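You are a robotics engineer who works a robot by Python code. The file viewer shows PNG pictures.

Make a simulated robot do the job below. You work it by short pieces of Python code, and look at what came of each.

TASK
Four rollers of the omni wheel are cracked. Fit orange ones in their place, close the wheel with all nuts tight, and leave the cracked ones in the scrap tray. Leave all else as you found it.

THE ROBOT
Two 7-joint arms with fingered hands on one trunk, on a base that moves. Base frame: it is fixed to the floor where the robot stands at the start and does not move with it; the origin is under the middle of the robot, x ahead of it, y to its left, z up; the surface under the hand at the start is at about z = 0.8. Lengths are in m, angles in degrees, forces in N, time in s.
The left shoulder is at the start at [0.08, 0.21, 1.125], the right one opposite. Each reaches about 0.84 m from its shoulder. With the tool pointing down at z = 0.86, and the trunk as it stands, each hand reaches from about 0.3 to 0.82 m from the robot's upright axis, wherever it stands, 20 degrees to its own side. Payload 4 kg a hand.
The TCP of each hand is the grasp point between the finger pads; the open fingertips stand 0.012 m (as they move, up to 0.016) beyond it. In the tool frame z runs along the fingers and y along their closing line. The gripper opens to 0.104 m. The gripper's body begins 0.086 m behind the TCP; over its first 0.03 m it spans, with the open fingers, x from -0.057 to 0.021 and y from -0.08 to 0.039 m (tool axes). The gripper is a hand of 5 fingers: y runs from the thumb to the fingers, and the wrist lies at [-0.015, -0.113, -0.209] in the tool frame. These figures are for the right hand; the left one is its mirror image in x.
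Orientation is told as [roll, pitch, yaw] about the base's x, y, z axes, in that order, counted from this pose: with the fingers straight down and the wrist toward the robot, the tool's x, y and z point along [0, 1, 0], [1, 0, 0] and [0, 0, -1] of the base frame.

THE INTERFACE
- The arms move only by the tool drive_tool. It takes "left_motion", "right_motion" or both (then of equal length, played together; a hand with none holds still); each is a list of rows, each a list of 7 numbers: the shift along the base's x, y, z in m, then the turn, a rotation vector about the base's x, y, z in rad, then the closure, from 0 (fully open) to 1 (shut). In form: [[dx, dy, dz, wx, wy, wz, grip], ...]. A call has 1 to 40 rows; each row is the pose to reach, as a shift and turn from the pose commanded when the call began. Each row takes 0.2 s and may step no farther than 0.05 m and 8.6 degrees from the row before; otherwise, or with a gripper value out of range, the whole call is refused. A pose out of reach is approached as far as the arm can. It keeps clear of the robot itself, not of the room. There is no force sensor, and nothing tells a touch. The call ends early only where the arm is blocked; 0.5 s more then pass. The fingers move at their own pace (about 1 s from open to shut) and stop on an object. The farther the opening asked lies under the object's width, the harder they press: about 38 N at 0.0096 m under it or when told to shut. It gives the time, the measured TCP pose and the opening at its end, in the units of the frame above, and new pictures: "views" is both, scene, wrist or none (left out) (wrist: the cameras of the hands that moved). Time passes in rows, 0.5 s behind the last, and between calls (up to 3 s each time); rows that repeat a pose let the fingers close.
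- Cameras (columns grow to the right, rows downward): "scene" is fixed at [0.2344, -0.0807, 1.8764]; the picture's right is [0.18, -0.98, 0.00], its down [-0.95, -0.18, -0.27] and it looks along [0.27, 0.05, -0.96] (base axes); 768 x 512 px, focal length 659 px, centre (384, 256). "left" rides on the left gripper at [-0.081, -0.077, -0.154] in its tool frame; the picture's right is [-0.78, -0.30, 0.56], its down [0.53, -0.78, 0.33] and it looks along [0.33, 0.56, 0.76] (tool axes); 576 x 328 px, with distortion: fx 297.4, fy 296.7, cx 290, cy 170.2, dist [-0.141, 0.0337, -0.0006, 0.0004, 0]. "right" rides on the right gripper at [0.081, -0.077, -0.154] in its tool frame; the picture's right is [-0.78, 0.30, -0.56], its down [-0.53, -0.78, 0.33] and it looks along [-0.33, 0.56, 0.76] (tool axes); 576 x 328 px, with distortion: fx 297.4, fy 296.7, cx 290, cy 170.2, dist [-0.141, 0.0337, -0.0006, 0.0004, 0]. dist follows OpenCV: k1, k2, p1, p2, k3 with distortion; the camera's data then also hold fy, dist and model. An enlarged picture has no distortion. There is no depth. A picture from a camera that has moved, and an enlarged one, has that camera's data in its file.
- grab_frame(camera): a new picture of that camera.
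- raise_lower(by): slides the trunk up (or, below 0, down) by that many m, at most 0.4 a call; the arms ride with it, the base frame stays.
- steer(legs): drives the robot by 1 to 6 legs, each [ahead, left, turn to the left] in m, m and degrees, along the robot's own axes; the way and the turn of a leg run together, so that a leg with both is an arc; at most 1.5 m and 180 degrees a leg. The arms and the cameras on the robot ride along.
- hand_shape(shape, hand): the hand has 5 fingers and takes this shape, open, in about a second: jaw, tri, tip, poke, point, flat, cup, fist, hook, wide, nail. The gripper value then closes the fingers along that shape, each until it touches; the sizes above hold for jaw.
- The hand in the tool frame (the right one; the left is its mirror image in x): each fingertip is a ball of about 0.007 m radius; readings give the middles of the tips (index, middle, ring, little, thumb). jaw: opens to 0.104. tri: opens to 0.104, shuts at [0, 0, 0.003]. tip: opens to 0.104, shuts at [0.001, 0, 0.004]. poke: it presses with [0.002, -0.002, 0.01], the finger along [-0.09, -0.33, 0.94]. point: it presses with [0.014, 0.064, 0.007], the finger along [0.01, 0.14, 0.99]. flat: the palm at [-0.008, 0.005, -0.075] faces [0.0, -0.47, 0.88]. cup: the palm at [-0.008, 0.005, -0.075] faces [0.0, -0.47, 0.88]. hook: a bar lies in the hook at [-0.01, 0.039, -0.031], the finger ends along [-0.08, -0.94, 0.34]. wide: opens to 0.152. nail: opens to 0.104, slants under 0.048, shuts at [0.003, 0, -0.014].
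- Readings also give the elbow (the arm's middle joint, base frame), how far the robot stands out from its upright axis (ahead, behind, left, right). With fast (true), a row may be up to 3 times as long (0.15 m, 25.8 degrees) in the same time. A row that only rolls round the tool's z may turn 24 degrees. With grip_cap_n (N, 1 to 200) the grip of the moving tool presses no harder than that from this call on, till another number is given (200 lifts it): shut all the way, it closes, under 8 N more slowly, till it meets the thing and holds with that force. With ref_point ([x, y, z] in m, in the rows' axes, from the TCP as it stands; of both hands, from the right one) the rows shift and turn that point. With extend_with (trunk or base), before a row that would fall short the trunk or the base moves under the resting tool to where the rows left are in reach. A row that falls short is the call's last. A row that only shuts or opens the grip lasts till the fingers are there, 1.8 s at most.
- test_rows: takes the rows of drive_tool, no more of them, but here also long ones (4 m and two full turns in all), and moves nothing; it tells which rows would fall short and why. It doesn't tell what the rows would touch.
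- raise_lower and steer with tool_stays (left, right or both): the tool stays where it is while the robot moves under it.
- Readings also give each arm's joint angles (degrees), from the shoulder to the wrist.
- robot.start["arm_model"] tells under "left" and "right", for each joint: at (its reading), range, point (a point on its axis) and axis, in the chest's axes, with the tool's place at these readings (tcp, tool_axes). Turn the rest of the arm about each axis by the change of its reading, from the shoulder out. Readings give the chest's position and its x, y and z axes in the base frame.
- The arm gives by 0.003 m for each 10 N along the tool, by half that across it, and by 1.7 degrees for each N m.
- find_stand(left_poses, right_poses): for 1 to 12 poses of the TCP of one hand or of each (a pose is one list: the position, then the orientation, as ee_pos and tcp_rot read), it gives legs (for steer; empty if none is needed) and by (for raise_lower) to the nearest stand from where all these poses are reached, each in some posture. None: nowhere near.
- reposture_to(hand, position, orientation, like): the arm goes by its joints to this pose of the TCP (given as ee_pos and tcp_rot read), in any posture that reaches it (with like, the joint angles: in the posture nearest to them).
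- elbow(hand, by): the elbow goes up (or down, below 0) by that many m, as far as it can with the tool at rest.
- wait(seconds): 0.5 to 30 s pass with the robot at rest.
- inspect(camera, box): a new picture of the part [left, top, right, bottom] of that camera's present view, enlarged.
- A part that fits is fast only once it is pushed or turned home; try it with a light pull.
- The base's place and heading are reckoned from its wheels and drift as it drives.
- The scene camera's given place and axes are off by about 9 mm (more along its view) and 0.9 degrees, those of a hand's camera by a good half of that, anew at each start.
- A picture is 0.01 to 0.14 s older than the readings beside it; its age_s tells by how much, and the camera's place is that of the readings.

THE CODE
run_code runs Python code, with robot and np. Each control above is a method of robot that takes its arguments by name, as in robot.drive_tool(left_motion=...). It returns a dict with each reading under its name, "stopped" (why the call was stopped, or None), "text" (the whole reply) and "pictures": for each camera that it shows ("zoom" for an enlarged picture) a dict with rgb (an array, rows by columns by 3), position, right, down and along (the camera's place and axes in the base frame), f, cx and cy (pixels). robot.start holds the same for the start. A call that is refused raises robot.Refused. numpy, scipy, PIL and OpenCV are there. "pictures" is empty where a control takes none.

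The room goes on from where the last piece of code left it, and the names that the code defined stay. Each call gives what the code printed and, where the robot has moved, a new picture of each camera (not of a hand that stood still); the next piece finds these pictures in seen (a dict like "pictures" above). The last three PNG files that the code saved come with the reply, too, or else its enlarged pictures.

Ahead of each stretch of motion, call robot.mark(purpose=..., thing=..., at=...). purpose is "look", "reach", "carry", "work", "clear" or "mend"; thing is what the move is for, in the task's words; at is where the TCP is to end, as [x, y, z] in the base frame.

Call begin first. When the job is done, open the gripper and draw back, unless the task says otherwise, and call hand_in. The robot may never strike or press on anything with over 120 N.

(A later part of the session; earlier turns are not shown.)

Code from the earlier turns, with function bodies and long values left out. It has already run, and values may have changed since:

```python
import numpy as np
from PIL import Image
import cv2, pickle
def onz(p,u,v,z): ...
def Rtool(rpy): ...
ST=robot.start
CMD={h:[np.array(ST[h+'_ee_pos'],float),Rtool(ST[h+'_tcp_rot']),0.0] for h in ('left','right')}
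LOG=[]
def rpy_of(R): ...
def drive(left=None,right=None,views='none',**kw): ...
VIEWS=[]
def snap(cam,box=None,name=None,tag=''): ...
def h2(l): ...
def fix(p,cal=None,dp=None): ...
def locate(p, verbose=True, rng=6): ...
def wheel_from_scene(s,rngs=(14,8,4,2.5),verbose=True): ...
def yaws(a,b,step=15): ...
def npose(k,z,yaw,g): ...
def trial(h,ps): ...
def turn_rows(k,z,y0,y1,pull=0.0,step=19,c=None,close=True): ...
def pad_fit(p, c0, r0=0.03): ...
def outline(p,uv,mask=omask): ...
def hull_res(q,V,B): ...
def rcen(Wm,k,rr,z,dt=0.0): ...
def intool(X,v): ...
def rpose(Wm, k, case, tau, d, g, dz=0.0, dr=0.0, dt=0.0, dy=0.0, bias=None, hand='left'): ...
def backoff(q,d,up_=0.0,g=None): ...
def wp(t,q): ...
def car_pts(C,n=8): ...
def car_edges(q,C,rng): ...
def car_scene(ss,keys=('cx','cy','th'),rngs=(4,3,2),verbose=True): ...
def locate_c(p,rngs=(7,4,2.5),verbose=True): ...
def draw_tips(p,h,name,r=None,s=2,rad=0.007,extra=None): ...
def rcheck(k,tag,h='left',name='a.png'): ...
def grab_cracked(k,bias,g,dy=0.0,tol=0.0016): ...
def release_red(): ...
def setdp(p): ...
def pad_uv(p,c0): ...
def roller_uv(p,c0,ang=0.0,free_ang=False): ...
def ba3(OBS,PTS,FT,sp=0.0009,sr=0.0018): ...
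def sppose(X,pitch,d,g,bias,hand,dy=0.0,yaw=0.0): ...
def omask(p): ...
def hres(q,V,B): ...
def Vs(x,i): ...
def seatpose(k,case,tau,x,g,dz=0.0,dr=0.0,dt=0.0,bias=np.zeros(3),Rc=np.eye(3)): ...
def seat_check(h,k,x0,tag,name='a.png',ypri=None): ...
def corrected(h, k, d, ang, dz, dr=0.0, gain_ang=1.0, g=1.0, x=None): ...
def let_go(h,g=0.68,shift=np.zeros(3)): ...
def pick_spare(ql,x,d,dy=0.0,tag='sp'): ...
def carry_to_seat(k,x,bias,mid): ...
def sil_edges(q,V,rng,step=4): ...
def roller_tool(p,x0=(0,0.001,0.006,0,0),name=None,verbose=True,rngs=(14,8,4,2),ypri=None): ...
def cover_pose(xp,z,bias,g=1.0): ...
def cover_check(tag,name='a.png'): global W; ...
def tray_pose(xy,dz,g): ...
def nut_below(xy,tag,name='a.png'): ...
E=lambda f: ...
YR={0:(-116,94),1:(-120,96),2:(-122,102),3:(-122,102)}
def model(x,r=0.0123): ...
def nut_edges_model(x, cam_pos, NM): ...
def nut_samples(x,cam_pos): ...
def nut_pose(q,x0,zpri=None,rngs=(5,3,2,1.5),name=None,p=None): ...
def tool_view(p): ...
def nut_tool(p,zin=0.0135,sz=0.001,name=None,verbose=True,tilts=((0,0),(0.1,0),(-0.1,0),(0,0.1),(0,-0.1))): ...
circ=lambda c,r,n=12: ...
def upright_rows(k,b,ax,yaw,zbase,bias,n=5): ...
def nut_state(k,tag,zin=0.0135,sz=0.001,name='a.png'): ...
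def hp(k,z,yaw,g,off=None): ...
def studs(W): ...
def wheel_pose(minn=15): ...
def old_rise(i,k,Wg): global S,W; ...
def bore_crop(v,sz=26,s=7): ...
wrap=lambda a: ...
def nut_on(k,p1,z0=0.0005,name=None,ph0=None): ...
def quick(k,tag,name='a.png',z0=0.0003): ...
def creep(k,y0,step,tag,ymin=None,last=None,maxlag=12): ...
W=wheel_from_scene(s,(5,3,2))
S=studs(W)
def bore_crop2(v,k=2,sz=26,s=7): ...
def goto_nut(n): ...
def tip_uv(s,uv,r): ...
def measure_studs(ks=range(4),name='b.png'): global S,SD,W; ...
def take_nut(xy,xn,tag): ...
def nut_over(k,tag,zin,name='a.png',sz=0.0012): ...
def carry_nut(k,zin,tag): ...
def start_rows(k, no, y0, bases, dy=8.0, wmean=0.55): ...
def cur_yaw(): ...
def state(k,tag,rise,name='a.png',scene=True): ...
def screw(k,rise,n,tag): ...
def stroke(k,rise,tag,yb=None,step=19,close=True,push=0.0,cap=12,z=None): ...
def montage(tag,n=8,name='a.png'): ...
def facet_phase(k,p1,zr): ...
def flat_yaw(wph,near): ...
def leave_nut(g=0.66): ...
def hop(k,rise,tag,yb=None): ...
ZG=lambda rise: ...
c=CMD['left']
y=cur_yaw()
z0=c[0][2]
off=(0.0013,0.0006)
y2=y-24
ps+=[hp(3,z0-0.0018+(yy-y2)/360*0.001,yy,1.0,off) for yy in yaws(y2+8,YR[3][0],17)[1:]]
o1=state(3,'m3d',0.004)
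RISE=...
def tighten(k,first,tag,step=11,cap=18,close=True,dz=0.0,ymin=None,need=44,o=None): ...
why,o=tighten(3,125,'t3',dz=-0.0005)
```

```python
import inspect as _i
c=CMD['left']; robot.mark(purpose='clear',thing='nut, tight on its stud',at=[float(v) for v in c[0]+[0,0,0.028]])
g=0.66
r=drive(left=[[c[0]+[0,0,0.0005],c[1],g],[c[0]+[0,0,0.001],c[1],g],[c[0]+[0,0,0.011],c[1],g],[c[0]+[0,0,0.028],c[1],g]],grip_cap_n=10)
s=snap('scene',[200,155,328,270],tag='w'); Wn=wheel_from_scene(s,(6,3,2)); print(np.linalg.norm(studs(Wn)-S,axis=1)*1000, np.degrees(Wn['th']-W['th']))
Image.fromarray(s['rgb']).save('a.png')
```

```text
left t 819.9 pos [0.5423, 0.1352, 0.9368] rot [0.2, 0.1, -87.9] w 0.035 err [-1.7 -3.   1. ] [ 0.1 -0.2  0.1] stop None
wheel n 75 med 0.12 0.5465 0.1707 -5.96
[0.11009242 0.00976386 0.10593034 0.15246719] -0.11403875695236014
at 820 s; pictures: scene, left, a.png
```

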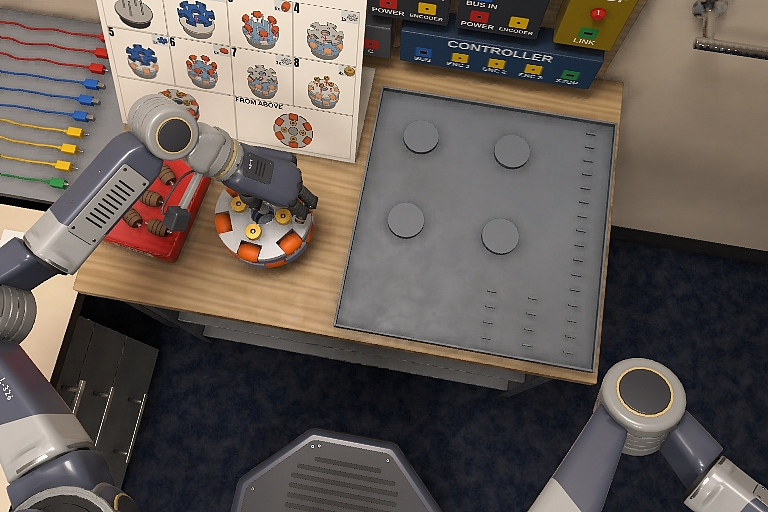

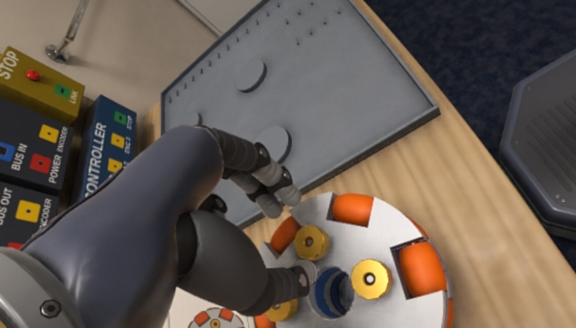

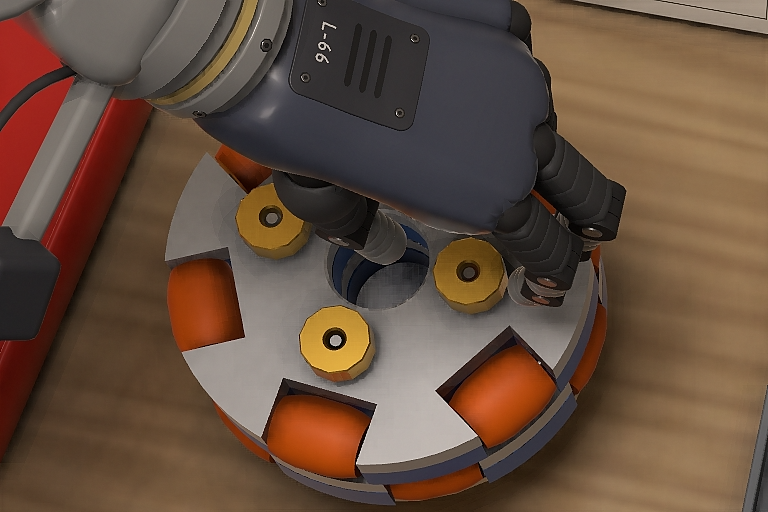

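```python
p=snap('left',[215,150,445,328],tag='k2b'); dp=locate(p,True,rng=8)
p1=snap('left',[320,228,420,328],tag='k2b')
zr,_,cost=nut_on(2,p1,0.0,name='a.png'); print(zr,cost, facet_phase(2,p1,zr))
wph=facet_phase(2,p1,zr)[0]
y2=flat_yaw(wph,10); print(y2)
c=CMD['left']
def over_rows(k,y1,z=0.936,g=0.66,step=22):
    c=CMD['left']; y0=cur_yaw(); n=max(4,int(np.ceil(abs(y1-y0)/ 8.0))+1)
    w=np.ones(n); w[0]=w[-1]=0.55; s=np.cumsum(w)/w.sum()
    e=npose(k,z,y1,g); ps=[]
    for t in s:
        ps.append([c[0]+(e[0]-c[0])*t,Rtool((0,0,y0+(y1-y0)*t)),g])
    return ps
ps=over_rows(2,y2)+[npose(2,0.922,y2,.66),npose(2,0.912,y2,.66),npose(2,ZG(0),y2,.66)]
trial('left',ps)
for q in ps: print(q[0].round(4),rpy_of(q[1]).round(1))
```

```text
locate n 53 rms 0.06 dp [-0.2 -0.7  0.9 -0.2  0.3  2.4] cam [ 0.4 -0.2  0.7 -0.5  1.1  1.1] true tcp [0.5421 0.1345 0.9377] true-cmd [-1.8 -3.7  1.9]
-0.00036615598832726026 0.05099722797676076 (np.float64(6.436372272018673), np.float64(2.80118917621015))
24.436372272018673
19 every row is in reach
[0.5428 0.1395 0.9358] [  0.    0.  -83.9]
[0.5408 0.142  0.9358] [  0.    0.  -76.5]
[0.5387 0.1445 0.9358] [  0.   0. -69.]
[0.5366 0.147  0.9358] [  0.    0.  -61.6]
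[0.5346 0.1495 0.9359] [  0.    0.  -54.1]
[0.5325 0.152  0.9359] [  0.    0.  -46.7]
[0.5304 0.1545 0.9359] [  0.    0.  -39.2]
[0.5284 0.157  0.9359] [  0.    0.  -31.8]
[0.5263 0.1595 0.9359] [  0.    0.  -24.3]
[0.5243 0.162  0.9359] [  0.    0.  -16.9]
[0.5222 0.1645 0.9359] [ 0.   0.  -9.4]
[0.5201 0.167  0.936 ] [ 0.  0. -2.]
[0.5181 0.1695 0.936 ] [0.  0.  5.4]
[0.516 0.172 0.936] [ 0.   0.  12.9]
[0.514  0.1745 0.936 ] [ 0.   0.  20.3]
[0.5128 0.1759 0.936 ] [ 0.   0.  24.4]
[0.5128 0.1759 0.922 ] [ 0.   0.  24.4]
[0.5128 0.1759 0.912 ] [ 0.   0.  24.4]
[0.5128 0.1759 0.9081] [ 0.   0.  24.4]
at 820 s; pictures: scene, a.png
```

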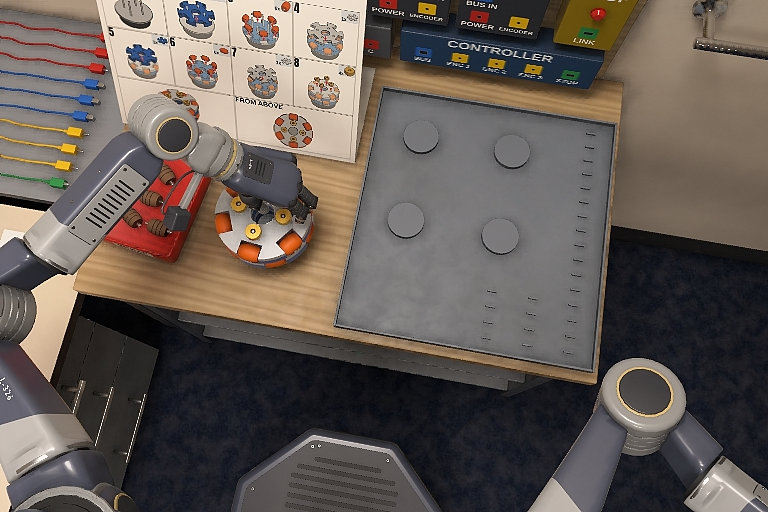

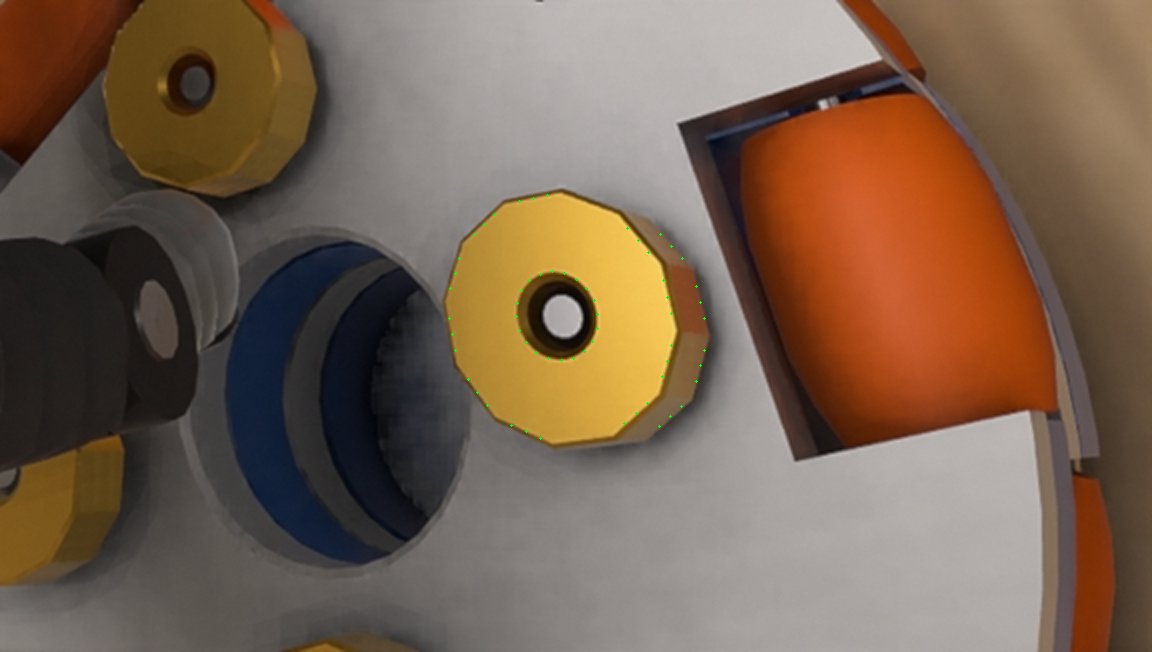

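```python
q=fix(p1); print(p1['rgb'].shape)
sc=1152/p1['rgb'].shape[1]
C=[(560,190),(625,212),(668,265),(678,330),(660,393),(612,437),(555,445),(497,422),(458,372),(447,305),(462,245),(503,200)]
P=np.array([onz(q,u/sc,v/sc,W['z']+0.0147) for u,v in C]); c0=P.mean(0)
a=np.degrees(np.arctan2(*(P-c0)[:,1::-1].T)); print(c0,S[2],(a%30).round(1),np.linalg.norm(P-c0,axis=1).round(4))
print(np.degrees(np.angle(np.exp(1j*np.radians(a*12)).mean()))/12%30)
```

```text
(326, 576, 3)
[0.51108644 0.17495242 0.91204281] [0.51144291 0.17500229 0.9098    ] [4.9 2.4 2.9 4.5 4.4 2.6 4.2 4.8 6.5 5.2 4.9 4.2] [0.0123 0.0126 0.0125 0.012  0.0118 0.0119 0.012  0.0124 0.0123 0.012
 0.0122 0.0126]
4.298960894955259
at 820 s; pictures: none, as the robot has not moved
```

```python
y2=flat_yaw(4.3,-5); 
ps=over_rows(2,y2)+[npose(2,0.924,y2,.66),npose(2,0.913,y2,.66),npose(2,ZG(0),y2,.66)]
if trial('left',ps):
    robot.mark(purpose='reach',thing='near nut, to retighten it',at=[float(v) for v in ps[-1][0]])
    r=drive(left=ps)
    o=state(2,'k2b',0.0,name='b.png')
```

```text
15 every row is in reach
left t 823.2 pos [0.5109, 0.1751, 0.9111] rot [-0.1, -0.1, -7.7] w 0.035 err [-1.3 -1.1  3. ] [-0.1 -0.1 -0. ] stop None
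   rise -0.38 phase 3.6 (tool 11.3) fit 0.12 base in tool [ 1.   1.3 13.5] wheel 0.2 mm -0.13 deg n 87
at 823 s; pictures: scene, left, b.png
```

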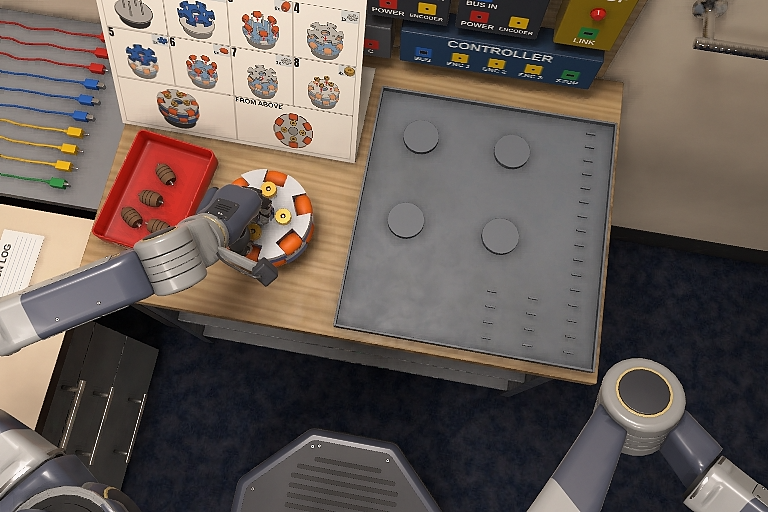

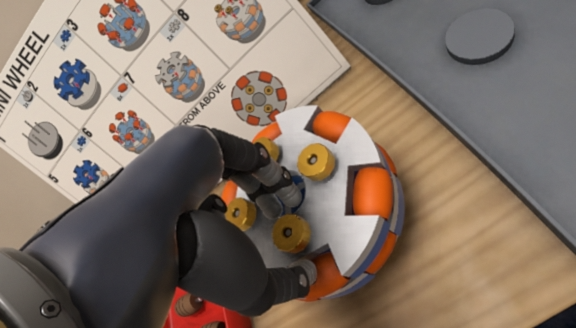

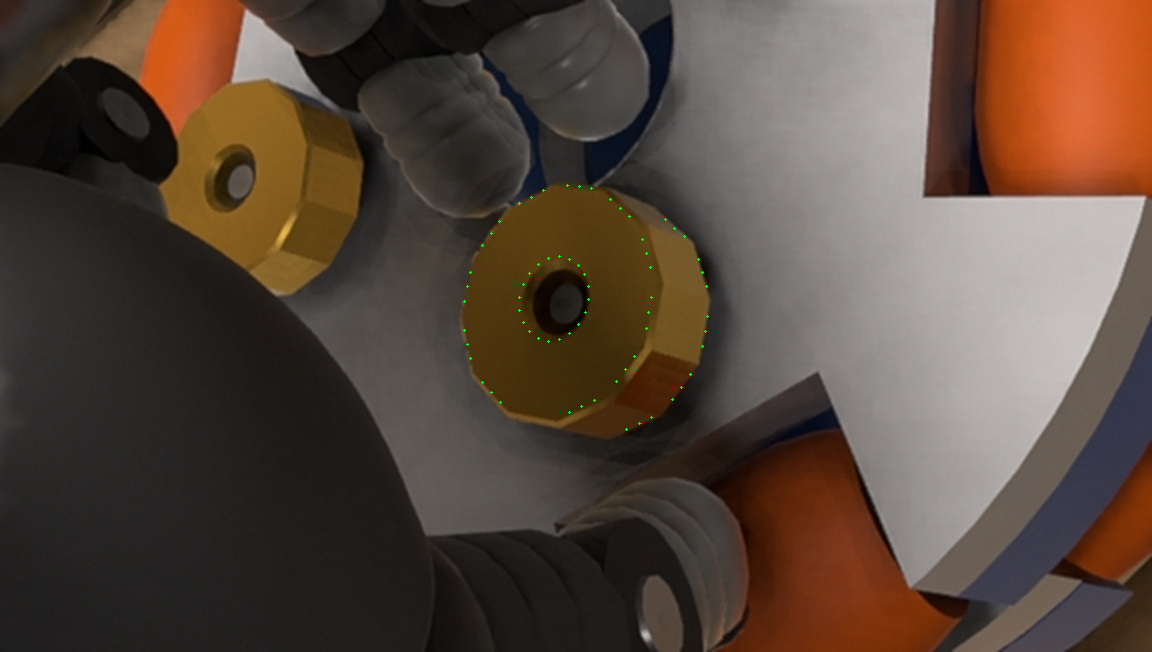

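```python
for l in LOG[-45:]:
    print(l['time'],l['left_ee_pos'],l['left_tcp_rot'][2],l['left_grip_width'],l['left_fingertips'][4], l.get('chest position'))
```

```text
721.3 [0.5521, 0.2058, 0.9103] -38.0 0.0129 [-0.003, -0.0159, 0.0028] [0.0034, -0.0, 1.1401]
722.0 [0.5521, 0.2059, 0.9103] -50.0 0.0129 [-0.003, -0.0159, 0.0028] [0.0037, -0.0003, 1.1446]
722.6 [0.5519, 0.206, 0.9102] -61.8 0.0129 [-0.003, -0.0159, 0.0028] [0.0038, -0.0004, 1.1446]
723.2 [0.5518, 0.207, 0.9095] -73.9 0.0134 [-0.003, -0.0159, 0.0028] [0.0049, 0.0003, 1.1451]
723.8 [0.5502, 0.2073, 0.9109] -85.8 0.0133 [-0.0023, -0.0163, 0.0033] [0.0026, -0.0008, 1.1445]
724.5 [0.5509, 0.2073, 0.9101] -97.6 0.0143 [-0.0017, -0.0158, 0.0031] [0.0025, -0.0006, 1.1449]
725.2 [0.5512, 0.2076, 0.9101] -109.5 0.0142 [-0.0039, -0.0159, 0.0035] [0.0025, -0.0008, 1.1449]
729.4 [0.5504, 0.2066, 0.9096] 6.7 0.0358 [0.0004, -0.0264, 0.0028] [0.0031, -0.0004, 1.1422]
730.9 [0.5504, 0.2067, 0.9093] 6.6 0.0188 [0.0008, -0.0158, 0.002] [0.0032, -0.0004, 1.1421]
731.6 [0.5522, 0.207, 0.9084] -3.8 0.0182 [-0.0036, -0.0154, 0.0033] [0.0032, 0.0001, 1.1422]
732.3 [0.5527, 0.2064, 0.9087] -14.6 0.0173 [-0.0046, -0.0153, 0.0019] [0.004, -0.0004, 1.1415]
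732.9 [0.5524, 0.206, 0.909] -26.0 0.0169 [-0.0052, -0.0145, 0.0023] [0.0041, -0.0008, 1.1415]
733.5 [0.5511, 0.2059, 0.9085] -36.4 0.0168 [-0.0052, -0.0145, 0.0023] [0.004, -0.0008, 1.14]
734.2 [0.5541, 0.2075, 0.909] -47.8 0.0156 [0.0117, -0.0103, 0.0003] [0.0044, 0.0013, 1.1417]
734.9 [0.5557, 0.2089, 0.9089] -58.9 0.0156 [0.0076, -0.0124, 0.001] [0.0043, 0.0014, 1.1413]
735.6 [0.5573, 0.2088, 0.9101] -69.6 0.0156 [0.0043, -0.0133, 0.0024] [0.0058, 0.0001, 1.1428]
737.0 [0.5508, 0.2056, 0.9359] -70.2 0.037 [0.0003, -0.0265, 0.0028] [0.0038, -0.0007, 1.1426]
739.9 [0.4504, -0.0682, 0.8424] -45.2 0.0372 [0.0003, -0.0265, 0.0028] [0.0031, -0.0016, 1.1415]
741.2 [0.4515, -0.0675, 0.8184] -45.2 0.037 [0.0003, -0.0265, 0.0028] [0.0031, -0.0016, 1.1415]
742.7 [0.4513, -0.0673, 0.8185] -45.2 0.0187 [0.0001, -0.0173, 0.0034] [0.0031, -0.0016, 1.1415]
748.1 [0.5424, 0.1355, 0.9259] 95.8 0.0161 [0.0015, -0.0172, 0.0033] [0.0024, -0.0007, 1.1395]
749.9 [0.5438, 0.134, 0.9173] 54.1 0.0169 [-0.0007, -0.017, 0.0032] [0.0029, -0.0015, 1.141]
751.7 [0.543, 0.1341, 0.9145] 5.2 0.0168 [0.0018, -0.0168, 0.003] [0.0031, -0.0002, 1.1436]
754.2 [0.5428, 0.1363, 0.9135] -122.2 0.0179 [0.0006, -0.0167, 0.0026] [0.0043, -0.0015, 1.1456]
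758.8 [0.5447, 0.1344, 0.9126] 88.0 0.035 [-0.0004, -0.026, 0.0028] [0.0024, -0.0013, 1.1472]
763.0 [0.5417, 0.1373, 0.9132] -122.0 0.0164 [0.0007, -0.0163, 0.0025] [0.0033, -0.001, 1.1404]
767.6 [0.5429, 0.1348, 0.9125] 88.0 0.0342 [0.0003, -0.0261, 0.0038] [0.003, -0.0015, 1.1404]
771.4 [0.544, 0.1366, 0.9138] -121.9 0.0154 [0.0001, -0.0167, 0.0027] [0.004, 0.0002, 1.1348]
776.2 [0.5454, 0.1342, 0.9117] 88.0 0.0358 [-0.0001, -0.0259, 0.003] [0.0028, -0.0004, 1.1377]
780.1 [0.5433, 0.1362, 0.9115] -133.8 0.0173 [-0.0012, -0.0162, 0.003] [0.0037, -0.0012, 1.1315]
784.9 [0.5435, 0.1329, 0.911] 92.1 0.0341 [0.0, -0.026, 0.0027] [0.0027, -0.0025, 1.129]
788.7 [0.543, 0.1362, 0.9117] -133.8 0.0164 [0.0, -0.0164, 0.0027] [0.004, -0.0017, 1.126]
793.5 [0.5441, 0.1337, 0.9128] 91.9 0.0354 [-0.0003, -0.0262, 0.0034] [0.0036, -0.0017, 1.1235]
797.7 [0.5419, 0.1368, 0.9098] -133.9 0.0146 [-0.0014, -0.0174, 0.0036] [0.0031, -0.0013, 1.1293]
802.4 [0.544, 0.1345, 0.9093] 92.0 0.0349 [-0.0003, -0.0256, 0.003] [0.0034, -0.0023, 1.1315]
806.2 [0.5431, 0.137, 0.9097] -134.1 0.0163 [0.0007, -0.017, 0.0028] [0.0039, -0.0008, 1.1218]
811.1 [0.5446, 0.1361, 0.9099] 91.9 0.035 [-0.0007, -0.026, 0.0029] [0.0025, -0.0005, 1.1216]
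814.8 [0.5441, 0.1363, 0.9094] -33.0 0.0172 [-0.0043, -0.0156, 0.0026] [0.0033, -0.0008, 1.1205]
815.4 [0.5438, 0.1365, 0.9093] -43.8 0.0171 [-0.0033, -0.0152, 0.0024] [0.0037, -0.0005, 1.1206]
816.1 [0.544, 0.1364, 0.9093] -54.3 0.0172 [-0.002, -0.0151, 0.0023] [0.003, -0.001, 1.1215]
816.6 [0.5443, 0.1364, 0.9094] -65.6 0.0181 [-0.0007, -0.0153, 0.0012] [0.0048, -0.0004, 1.1217]
817.3 [0.5444, 0.1362, 0.9092] -76.5 0.0179 [-0.0001, -0.0156, 0.0019] [0.0045, -0.0005, 1.1218]
817.9 [0.5463, 0.1355, 0.9086] -87.6 0.0162 [0.009, -0.0136, 0.001] [0.0047, -0.0015, 1.1227]
819.9 [0.5423, 0.1352, 0.9368] -87.9 0.035 [-0.0002, -0.0254, 0.0031] [0.0029, -0.0005, 1.1229]
823.2 [0.5109, 0.1751, 0.9111] -7.7 0.035 [-0.0002, -0.0254, 0.0031] [0.0025, -0.0004, 1.1196]
at 823 s; pictures: none, as the robot has not moved
```

```python
robot.mark(purpose='work',thing='near nut, retighten',at=[float(v) for v in CMD['left'][0]-[0,0,0.001]])
print('before',o['wph'])
res,o=tighten(2,30,'k2b',dz=-0.0012,o=o,step=10,need=40,ymin=-100)
print(res); montage('k2b')
```

```text
before 3.627163756623247
left t 825.4 pos [0.5098, 0.1758, 0.9078] rot [0.1, -0.4, -37.6] w 0.0108 err [-2.1 -0.9  0.9] [-0.2 -0.4  0.1] stop None
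   rise -0.20 phase 6.8 (tool 14.4) fit 0.16 base in tool [ 1.1  1.1 11.7] wheel 0.2 mm -0.12 deg n 85
     thumb 0.5
moved
at 825 s; pictures: scene, left, a.png
```

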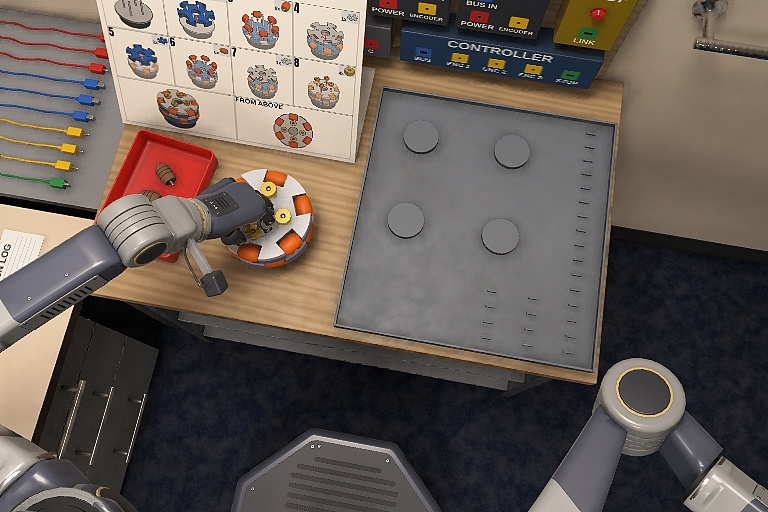

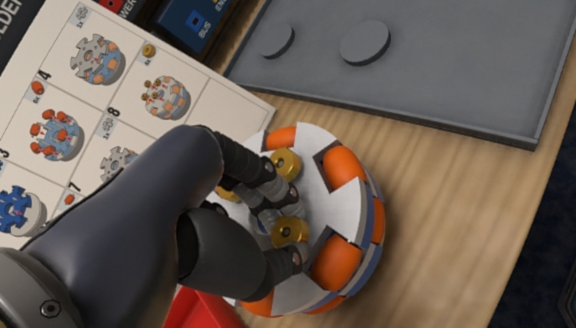

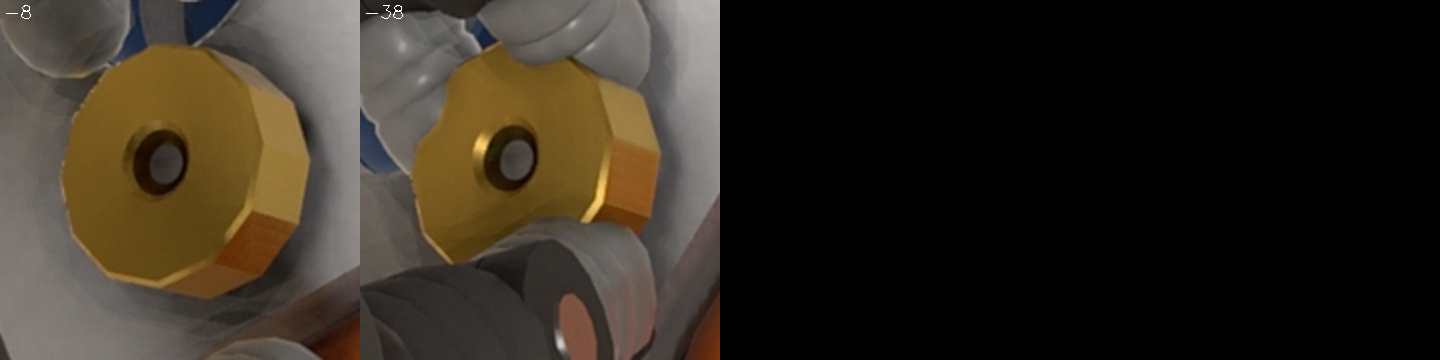

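```python
print(np.array(ST['left_fingertips'])*1000, ST['left_grip_width'])
p=snap('left',[225,170,355,290],name='b.png',tag='z')
print(p['rgb'].shape)
sel=[v for v in VIEWS if v['cam']=='left' and 930<v['f']<945 and v['tag']=='k2b']
print(len(sel))
Image.fromarray(np.hstack([cv2.resize(v['rgb'][:,130:450],None,fx=2,fy=2,interpolation=cv2.INTER_CUBIC) for v in sel[-2:]])).save('a.png')
```

```text
[[ -8.5  11.2   4.3]
 [ 10.   12.3   3.7]
 [ 25.9  -5.3 -65.1]
 [ 36.6  -7.  -69. ]
 [  0.5 -11.5   2.4]] 0.0108
(326, 576, 3)
2
at 825 s; pictures: b.png, a.png
```

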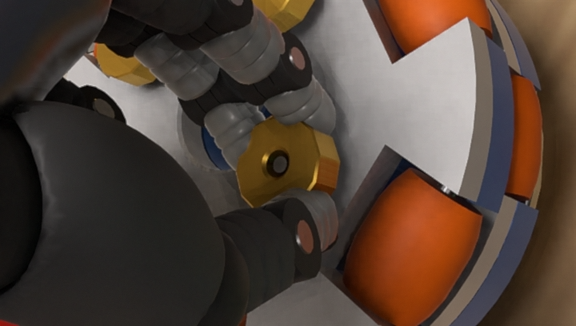

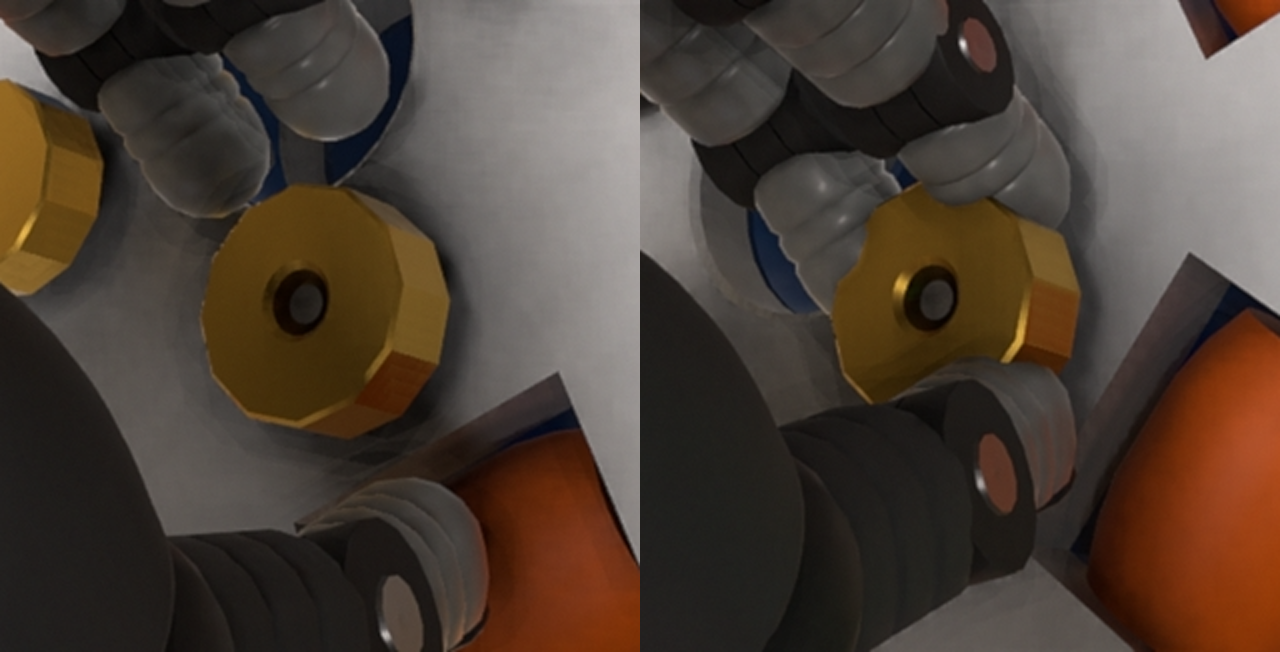

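```python
def tighten2(k,tag,o,step=10,cap=18,ymin=-110,need=40,nmax=12,wmin=0.007):
    c=CMD['left']; y=cur_yaw(); z0=c[0][2]; tmin=min(0,ST['left_fingertips'][4][0]*1000); H=[(y,0.0)]; adv=0.0
    for i in range(nmax):
        if y-step<ymin-3: return 'end',o
        y-=step; r=drive(left=[npose(k,z0,y,1.0)],grip_cap_n=cap); prev=o; o=state(k,tag,0.0); tp=np.array(r['left_fingertips'])*1000
        a=(prev['wph']-o['wph']+8)%30-8; adv+=a; H.append((y,adv)); print('     yaw',round(y),'nut advanced',round(a,1),'sum',round(adv,1),'tips',tp[[0,1,4]].round(1).tolist()); tmin=min(tmin,tp[4,0])
        if r['stopped'] or abs(o['dcam'])>1.5 or (o['n']>30 and (abs(o['dth'])>1.0 or o['dS']>0.002)) or o['w']<wmin: return 'moved',o
        if tp[4,0]>tmin+4: return 'slipped',o
        back=[h for h in H if h[0]-y>=need]
        if back and adv-back[-1][1]<4: return 'stands',o
    return 'n',o
res,o=tighten2(2,'k2b',o,nmax=2)
print(res); montage('k2b')
```

```text
left t 826.1 pos [0.5103, 0.1768, 0.909] rot [0.3, -0.4, -47.5] w 0.009 err [-1.5 -0.1  2.1] [-0.1 -0.5  0.2] stop None
   rise 0.00 phase 1.9 (tool 19.4) fit 0.18 base in tool [-0.9  2.2 12. ] wheel 0.2 mm -0.08 deg n 89
     yaw -48 nut advanced 4.9 sum 4.9 tips [[-10.5, 12.3, 3.7], [9.8, 9.4, 1.5], [-1.2, -11.0, 2.2]]
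left t 826.8 pos [0.51, 0.1765, 0.909] rot [0.3, -0.2, -57.6] w 0.0091 err [-1.8 -0.7  2.1] [-0.  -0.4  0.1] stop None
   rise -0.11 phase 26.8 (tool 24.4) fit 0.25 base in tool [-0.5  2.4 12. ] wheel 0.3 mm 0.06 deg n 88
     yaw -58 nut advanced 5.1 sum 10.0 tips [[-9.3, 12.0, 4.4], [11.1, 8.6, 2.2], [-1.6, -11.0, 1.8]]
n
at 827 s; pictures: scene, left, a.png
```

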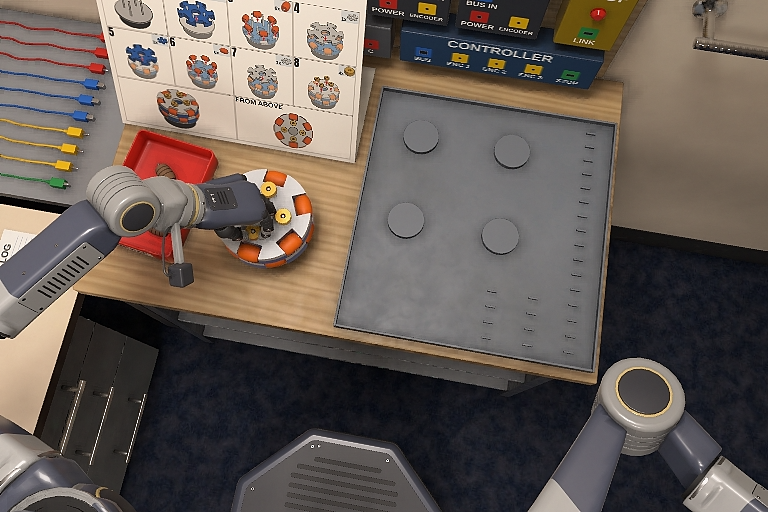

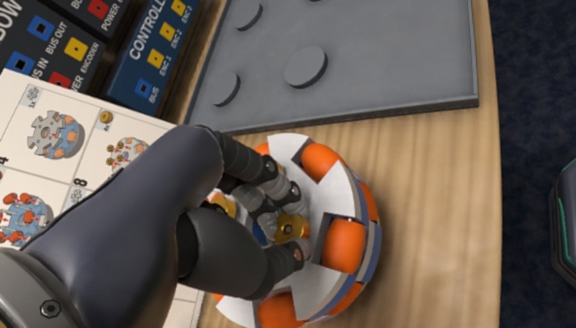

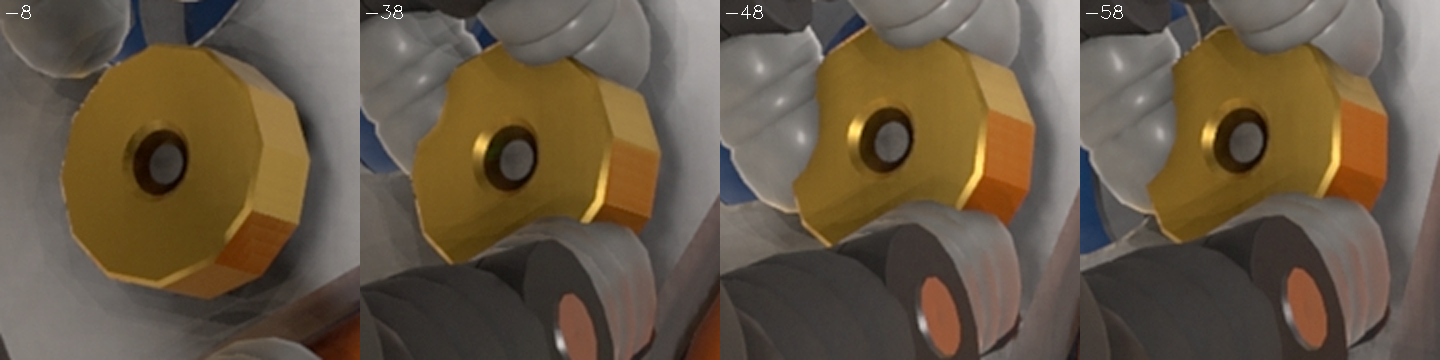

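```python
res,o=tighten2(2,'k2b',o,nmax=3,need=30,wmin=0.0065)
print(res); montage('k2b')
```

```text
left t 827.4 pos [0.51, 0.1766, 0.909] rot [-0.1, -0.2, -67.5] w 0.0084 err [-1.9 -0.8  2.1] [-0.2  0.   0.2] stop None
   rise 0.16 phase 16.0 (tool 23.5) fit 0.19 base in tool [-0.1  2.4 11.9] wheel 0.3 mm 0.09 deg n 92
     yaw -68 nut advanced 10.8 sum 10.8 tips [[-10.4, 10.7, 4.3], [10.7, 8.7, 3.7], [-1.6, -11.0, 1.8]]
left t 828.0 pos [0.5104, 0.1765, 0.909] rot [0.0, -0.4, -77.5] w 0.0084 err [-1.5 -1.1  2.1] [-0.4 -0.1  0.2] stop None
   rise 0.20 phase 5.5 (tool 23.0) fit 0.15 base in tool [-0.   2.2 11.9] wheel 0.4 mm 0.12 deg n 98
     yaw -78 nut advanced 10.5 sum 21.3 tips [[-10.4, 10.7, 4.3], [10.7, 8.7, 3.7], [-1.6, -11.0, 1.8]]
left t 828.7 pos [0.5113, 0.1777, 0.9089] rot [-0.1, -0.3, -87.6] w 0.0083 err [-0.7 -0.1  2. ] [-0.3  0.1  0.1] stop None
   rise 0.37 phase 27.5 (tool 25.1) fit 0.17 base in tool [-0.2  2.3 11.7] wheel 0.4 mm 0.15 deg n 100
     yaw -88 nut advanced 8.0 sum 29.3 tips [[-9.9, 11.3, 4.3], [10.7, 8.7, 3.7], [-1.6, -11.0, 1.8]]
n
at 829 s; pictures: scene, left, a.png
```

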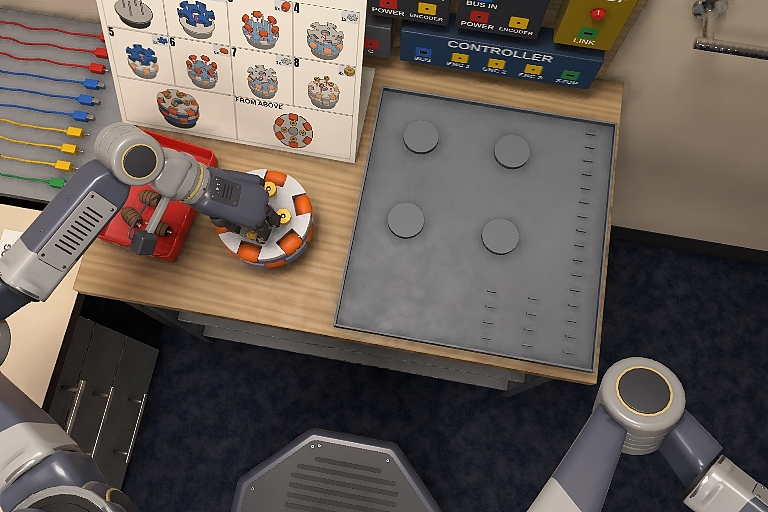

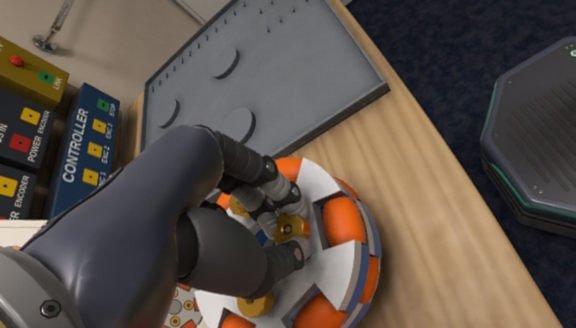

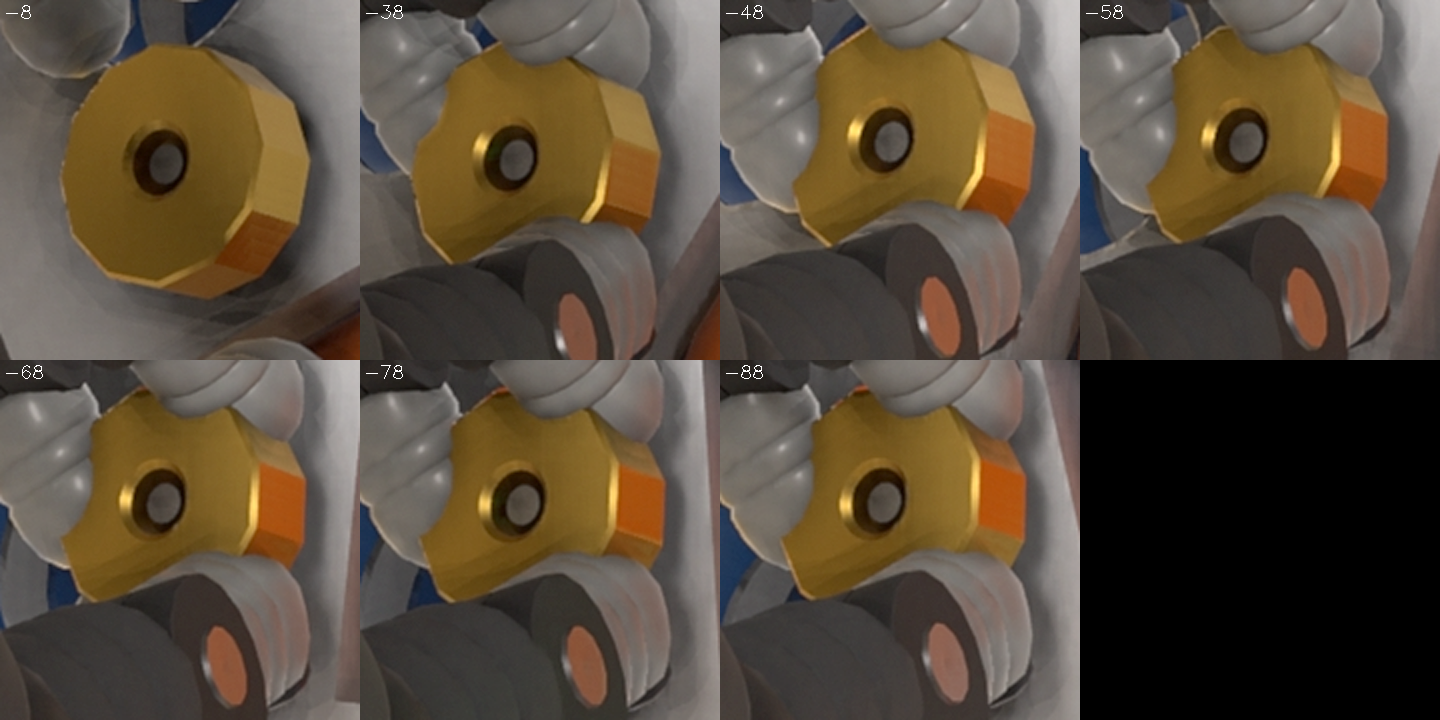

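```python
res,o=tighten2(2,'k2b',o,nmax=3,need=30,wmin=0.006,step=11,ymin=-120)
print(res); montage('k2b')
```

```text
left t 829.6 pos [0.513, 0.1777, 0.91] rot [0.1, -0.1, -98.6] w 0.007 err [ 0.8 -0.2  3.1] [-0.1 -0.1  0.1] stop None
   rise 0.37 phase 15.7 (tool 24.3) fit 0.15 base in tool [-0.4  1.6 12.1] wheel 0.4 mm 0.16 deg n 98
     yaw -99 nut advanced 11.8 sum 11.8 tips [[-10.2, 11.0, 4.5], [9.8, 8.8, 3.4], [-1.8, -10.3, 3.7]]
left t 830.1 pos [0.514, 0.1763, 0.9089] rot [0.1, -0.5, -109.4] w 0.0068 err [ 1.7 -1.8  2. ] [-0.5  0.1  0.3] stop None
   rise 0.63 phase 6.2 (tool 25.6) fit 0.16 base in tool [-1.4  1.2 11.5] wheel 0.4 mm 0.16 deg n 97
     yaw -110 nut advanced 9.5 sum 21.3 tips [[-10.3, 11.6, 5.0], [8.6, 9.2, 2.7], [-2.6, -12.9, 2.9]]
left t 830.7 pos [0.5126, 0.1758, 0.9087] rot [0.3, -0.1, -120.2] w 0.0069 err [ 0.1 -2.4  1.8] [-0.2 -0.2  0.5] stop None
   rise 0.72 phase 1.0 (tool 1.2) fit 0.13 base in tool [-2.5  0.7 11.4] wheel 0.4 mm 0.15 deg n 98
     yaw -121 nut advanced 5.2 sum 26.6 tips [[-10.8, 11.8, 3.8], [8.7, 6.1, 2.0], [-4.8, -12.3, 2.8]]
n
at 831 s; pictures: scene, left, a.png
```

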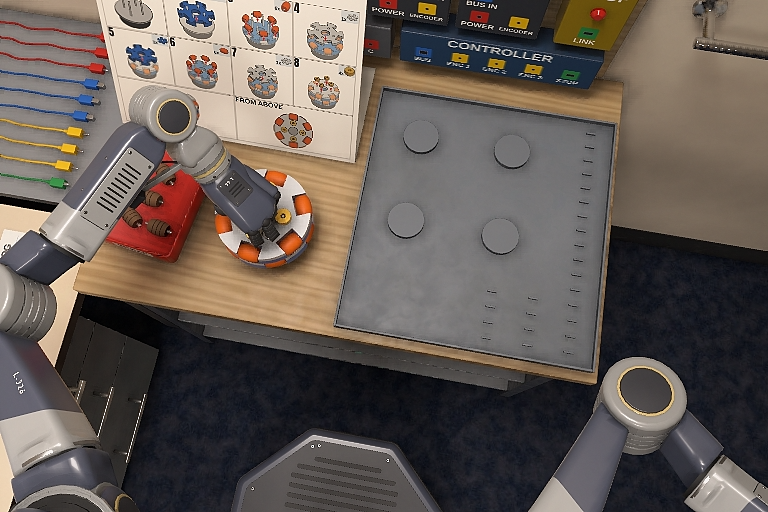

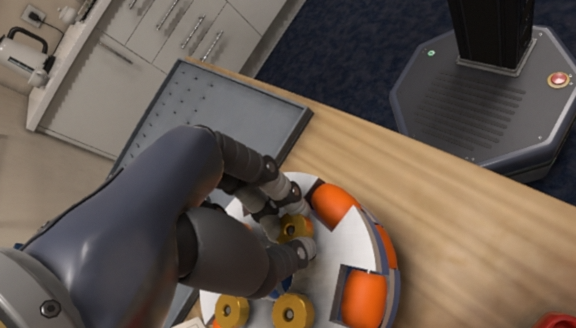

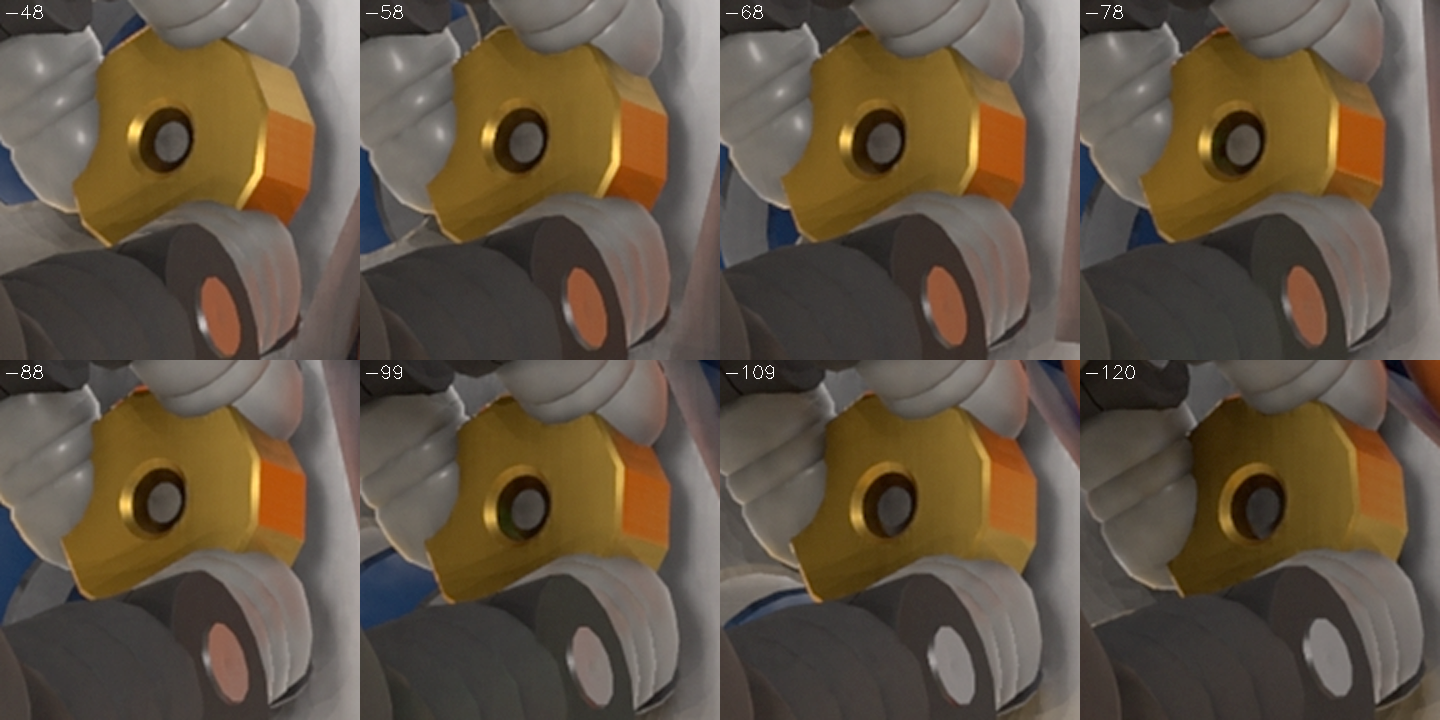

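```python
sel=[v for v in VIEWS if v['cam']=='left' and 930<v['f']<945 and v['tag']=='k2b']
ims=[bore_crop(v) for v in sel]
while len(ims)%5: ims.append(ims[0]*0)
Image.fromarray(np.vstack([np.hstack(ims[i:i+5]) for i in range(0,len(ims),5)])).save('a.png')
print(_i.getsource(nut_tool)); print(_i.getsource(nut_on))
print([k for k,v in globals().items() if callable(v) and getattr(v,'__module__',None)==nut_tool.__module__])
```

```text
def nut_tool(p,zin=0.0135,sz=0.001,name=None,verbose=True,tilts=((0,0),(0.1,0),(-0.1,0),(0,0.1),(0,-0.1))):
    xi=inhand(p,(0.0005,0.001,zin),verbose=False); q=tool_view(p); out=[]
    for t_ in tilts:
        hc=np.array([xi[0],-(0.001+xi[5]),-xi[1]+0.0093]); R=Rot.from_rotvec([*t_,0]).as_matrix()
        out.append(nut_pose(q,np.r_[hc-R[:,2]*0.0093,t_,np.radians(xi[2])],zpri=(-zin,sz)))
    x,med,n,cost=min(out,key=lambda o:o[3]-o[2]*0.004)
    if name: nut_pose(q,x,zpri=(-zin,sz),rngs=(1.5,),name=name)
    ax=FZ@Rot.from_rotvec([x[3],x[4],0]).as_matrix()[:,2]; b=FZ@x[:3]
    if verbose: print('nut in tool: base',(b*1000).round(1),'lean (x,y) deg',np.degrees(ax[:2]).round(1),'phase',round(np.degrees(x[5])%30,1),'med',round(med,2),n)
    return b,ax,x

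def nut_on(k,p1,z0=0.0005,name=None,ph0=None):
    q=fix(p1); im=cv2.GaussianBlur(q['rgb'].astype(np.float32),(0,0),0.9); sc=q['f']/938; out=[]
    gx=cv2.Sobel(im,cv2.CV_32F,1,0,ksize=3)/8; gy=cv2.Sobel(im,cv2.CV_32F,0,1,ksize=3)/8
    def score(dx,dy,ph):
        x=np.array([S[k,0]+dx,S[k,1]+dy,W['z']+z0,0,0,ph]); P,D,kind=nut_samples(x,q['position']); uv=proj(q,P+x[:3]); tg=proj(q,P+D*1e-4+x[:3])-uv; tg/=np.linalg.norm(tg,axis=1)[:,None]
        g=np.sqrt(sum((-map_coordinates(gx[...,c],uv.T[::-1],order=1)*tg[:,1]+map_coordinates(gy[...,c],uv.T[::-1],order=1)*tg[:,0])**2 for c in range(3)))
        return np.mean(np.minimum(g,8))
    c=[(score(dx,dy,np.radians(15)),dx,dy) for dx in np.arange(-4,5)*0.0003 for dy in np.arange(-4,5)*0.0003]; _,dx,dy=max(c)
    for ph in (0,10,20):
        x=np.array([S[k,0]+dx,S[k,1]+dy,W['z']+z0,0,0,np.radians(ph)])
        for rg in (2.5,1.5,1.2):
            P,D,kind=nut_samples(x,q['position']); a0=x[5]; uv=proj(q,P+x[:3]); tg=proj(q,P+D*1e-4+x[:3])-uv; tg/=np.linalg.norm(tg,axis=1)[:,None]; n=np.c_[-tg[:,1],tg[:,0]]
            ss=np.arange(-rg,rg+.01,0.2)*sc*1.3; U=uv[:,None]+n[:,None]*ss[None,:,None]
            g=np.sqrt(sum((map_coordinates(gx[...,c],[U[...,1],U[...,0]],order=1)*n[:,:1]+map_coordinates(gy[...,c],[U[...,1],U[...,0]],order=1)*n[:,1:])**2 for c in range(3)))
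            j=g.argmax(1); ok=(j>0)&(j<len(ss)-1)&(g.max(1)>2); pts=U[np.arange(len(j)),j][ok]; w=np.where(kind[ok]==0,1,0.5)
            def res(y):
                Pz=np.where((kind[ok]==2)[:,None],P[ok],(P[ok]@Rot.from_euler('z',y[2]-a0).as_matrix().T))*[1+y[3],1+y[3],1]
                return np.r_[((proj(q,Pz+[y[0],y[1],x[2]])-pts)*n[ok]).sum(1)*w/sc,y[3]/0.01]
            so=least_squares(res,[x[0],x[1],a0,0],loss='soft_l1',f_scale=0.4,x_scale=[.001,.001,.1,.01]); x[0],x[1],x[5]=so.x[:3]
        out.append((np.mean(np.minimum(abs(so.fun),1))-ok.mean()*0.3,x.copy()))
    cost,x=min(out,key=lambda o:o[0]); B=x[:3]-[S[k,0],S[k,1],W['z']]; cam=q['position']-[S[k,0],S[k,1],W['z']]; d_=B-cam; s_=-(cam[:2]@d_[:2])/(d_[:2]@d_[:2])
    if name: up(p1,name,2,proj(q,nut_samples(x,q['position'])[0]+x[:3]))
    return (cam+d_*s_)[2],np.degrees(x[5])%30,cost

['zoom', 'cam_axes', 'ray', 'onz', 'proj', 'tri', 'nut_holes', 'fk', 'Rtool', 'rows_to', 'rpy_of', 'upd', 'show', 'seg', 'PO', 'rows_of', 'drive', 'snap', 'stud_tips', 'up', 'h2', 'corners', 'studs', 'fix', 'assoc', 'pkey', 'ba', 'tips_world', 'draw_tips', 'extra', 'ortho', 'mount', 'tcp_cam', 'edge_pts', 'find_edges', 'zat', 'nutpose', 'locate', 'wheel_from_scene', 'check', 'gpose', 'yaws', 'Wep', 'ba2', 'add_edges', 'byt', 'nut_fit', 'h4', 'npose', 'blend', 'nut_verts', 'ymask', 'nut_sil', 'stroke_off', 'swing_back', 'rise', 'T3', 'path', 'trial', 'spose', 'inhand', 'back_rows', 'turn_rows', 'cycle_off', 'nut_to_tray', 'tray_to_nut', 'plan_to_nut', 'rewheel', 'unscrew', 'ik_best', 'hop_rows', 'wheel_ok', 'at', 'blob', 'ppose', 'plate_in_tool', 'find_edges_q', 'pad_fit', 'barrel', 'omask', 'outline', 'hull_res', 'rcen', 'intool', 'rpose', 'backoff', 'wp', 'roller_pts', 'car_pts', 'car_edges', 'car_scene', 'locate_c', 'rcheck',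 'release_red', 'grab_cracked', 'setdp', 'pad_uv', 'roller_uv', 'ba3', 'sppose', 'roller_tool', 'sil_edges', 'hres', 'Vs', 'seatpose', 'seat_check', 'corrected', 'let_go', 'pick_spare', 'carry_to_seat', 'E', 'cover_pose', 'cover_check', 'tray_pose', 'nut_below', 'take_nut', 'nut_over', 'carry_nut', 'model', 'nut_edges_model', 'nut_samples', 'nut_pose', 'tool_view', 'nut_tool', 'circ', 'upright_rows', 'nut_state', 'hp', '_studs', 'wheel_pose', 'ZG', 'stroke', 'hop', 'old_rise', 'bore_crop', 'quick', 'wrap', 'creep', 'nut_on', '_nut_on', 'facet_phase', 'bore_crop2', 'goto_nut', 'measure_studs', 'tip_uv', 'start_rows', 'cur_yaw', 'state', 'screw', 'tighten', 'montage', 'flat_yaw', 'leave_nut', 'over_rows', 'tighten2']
at 831 s; pictures: a.png
```

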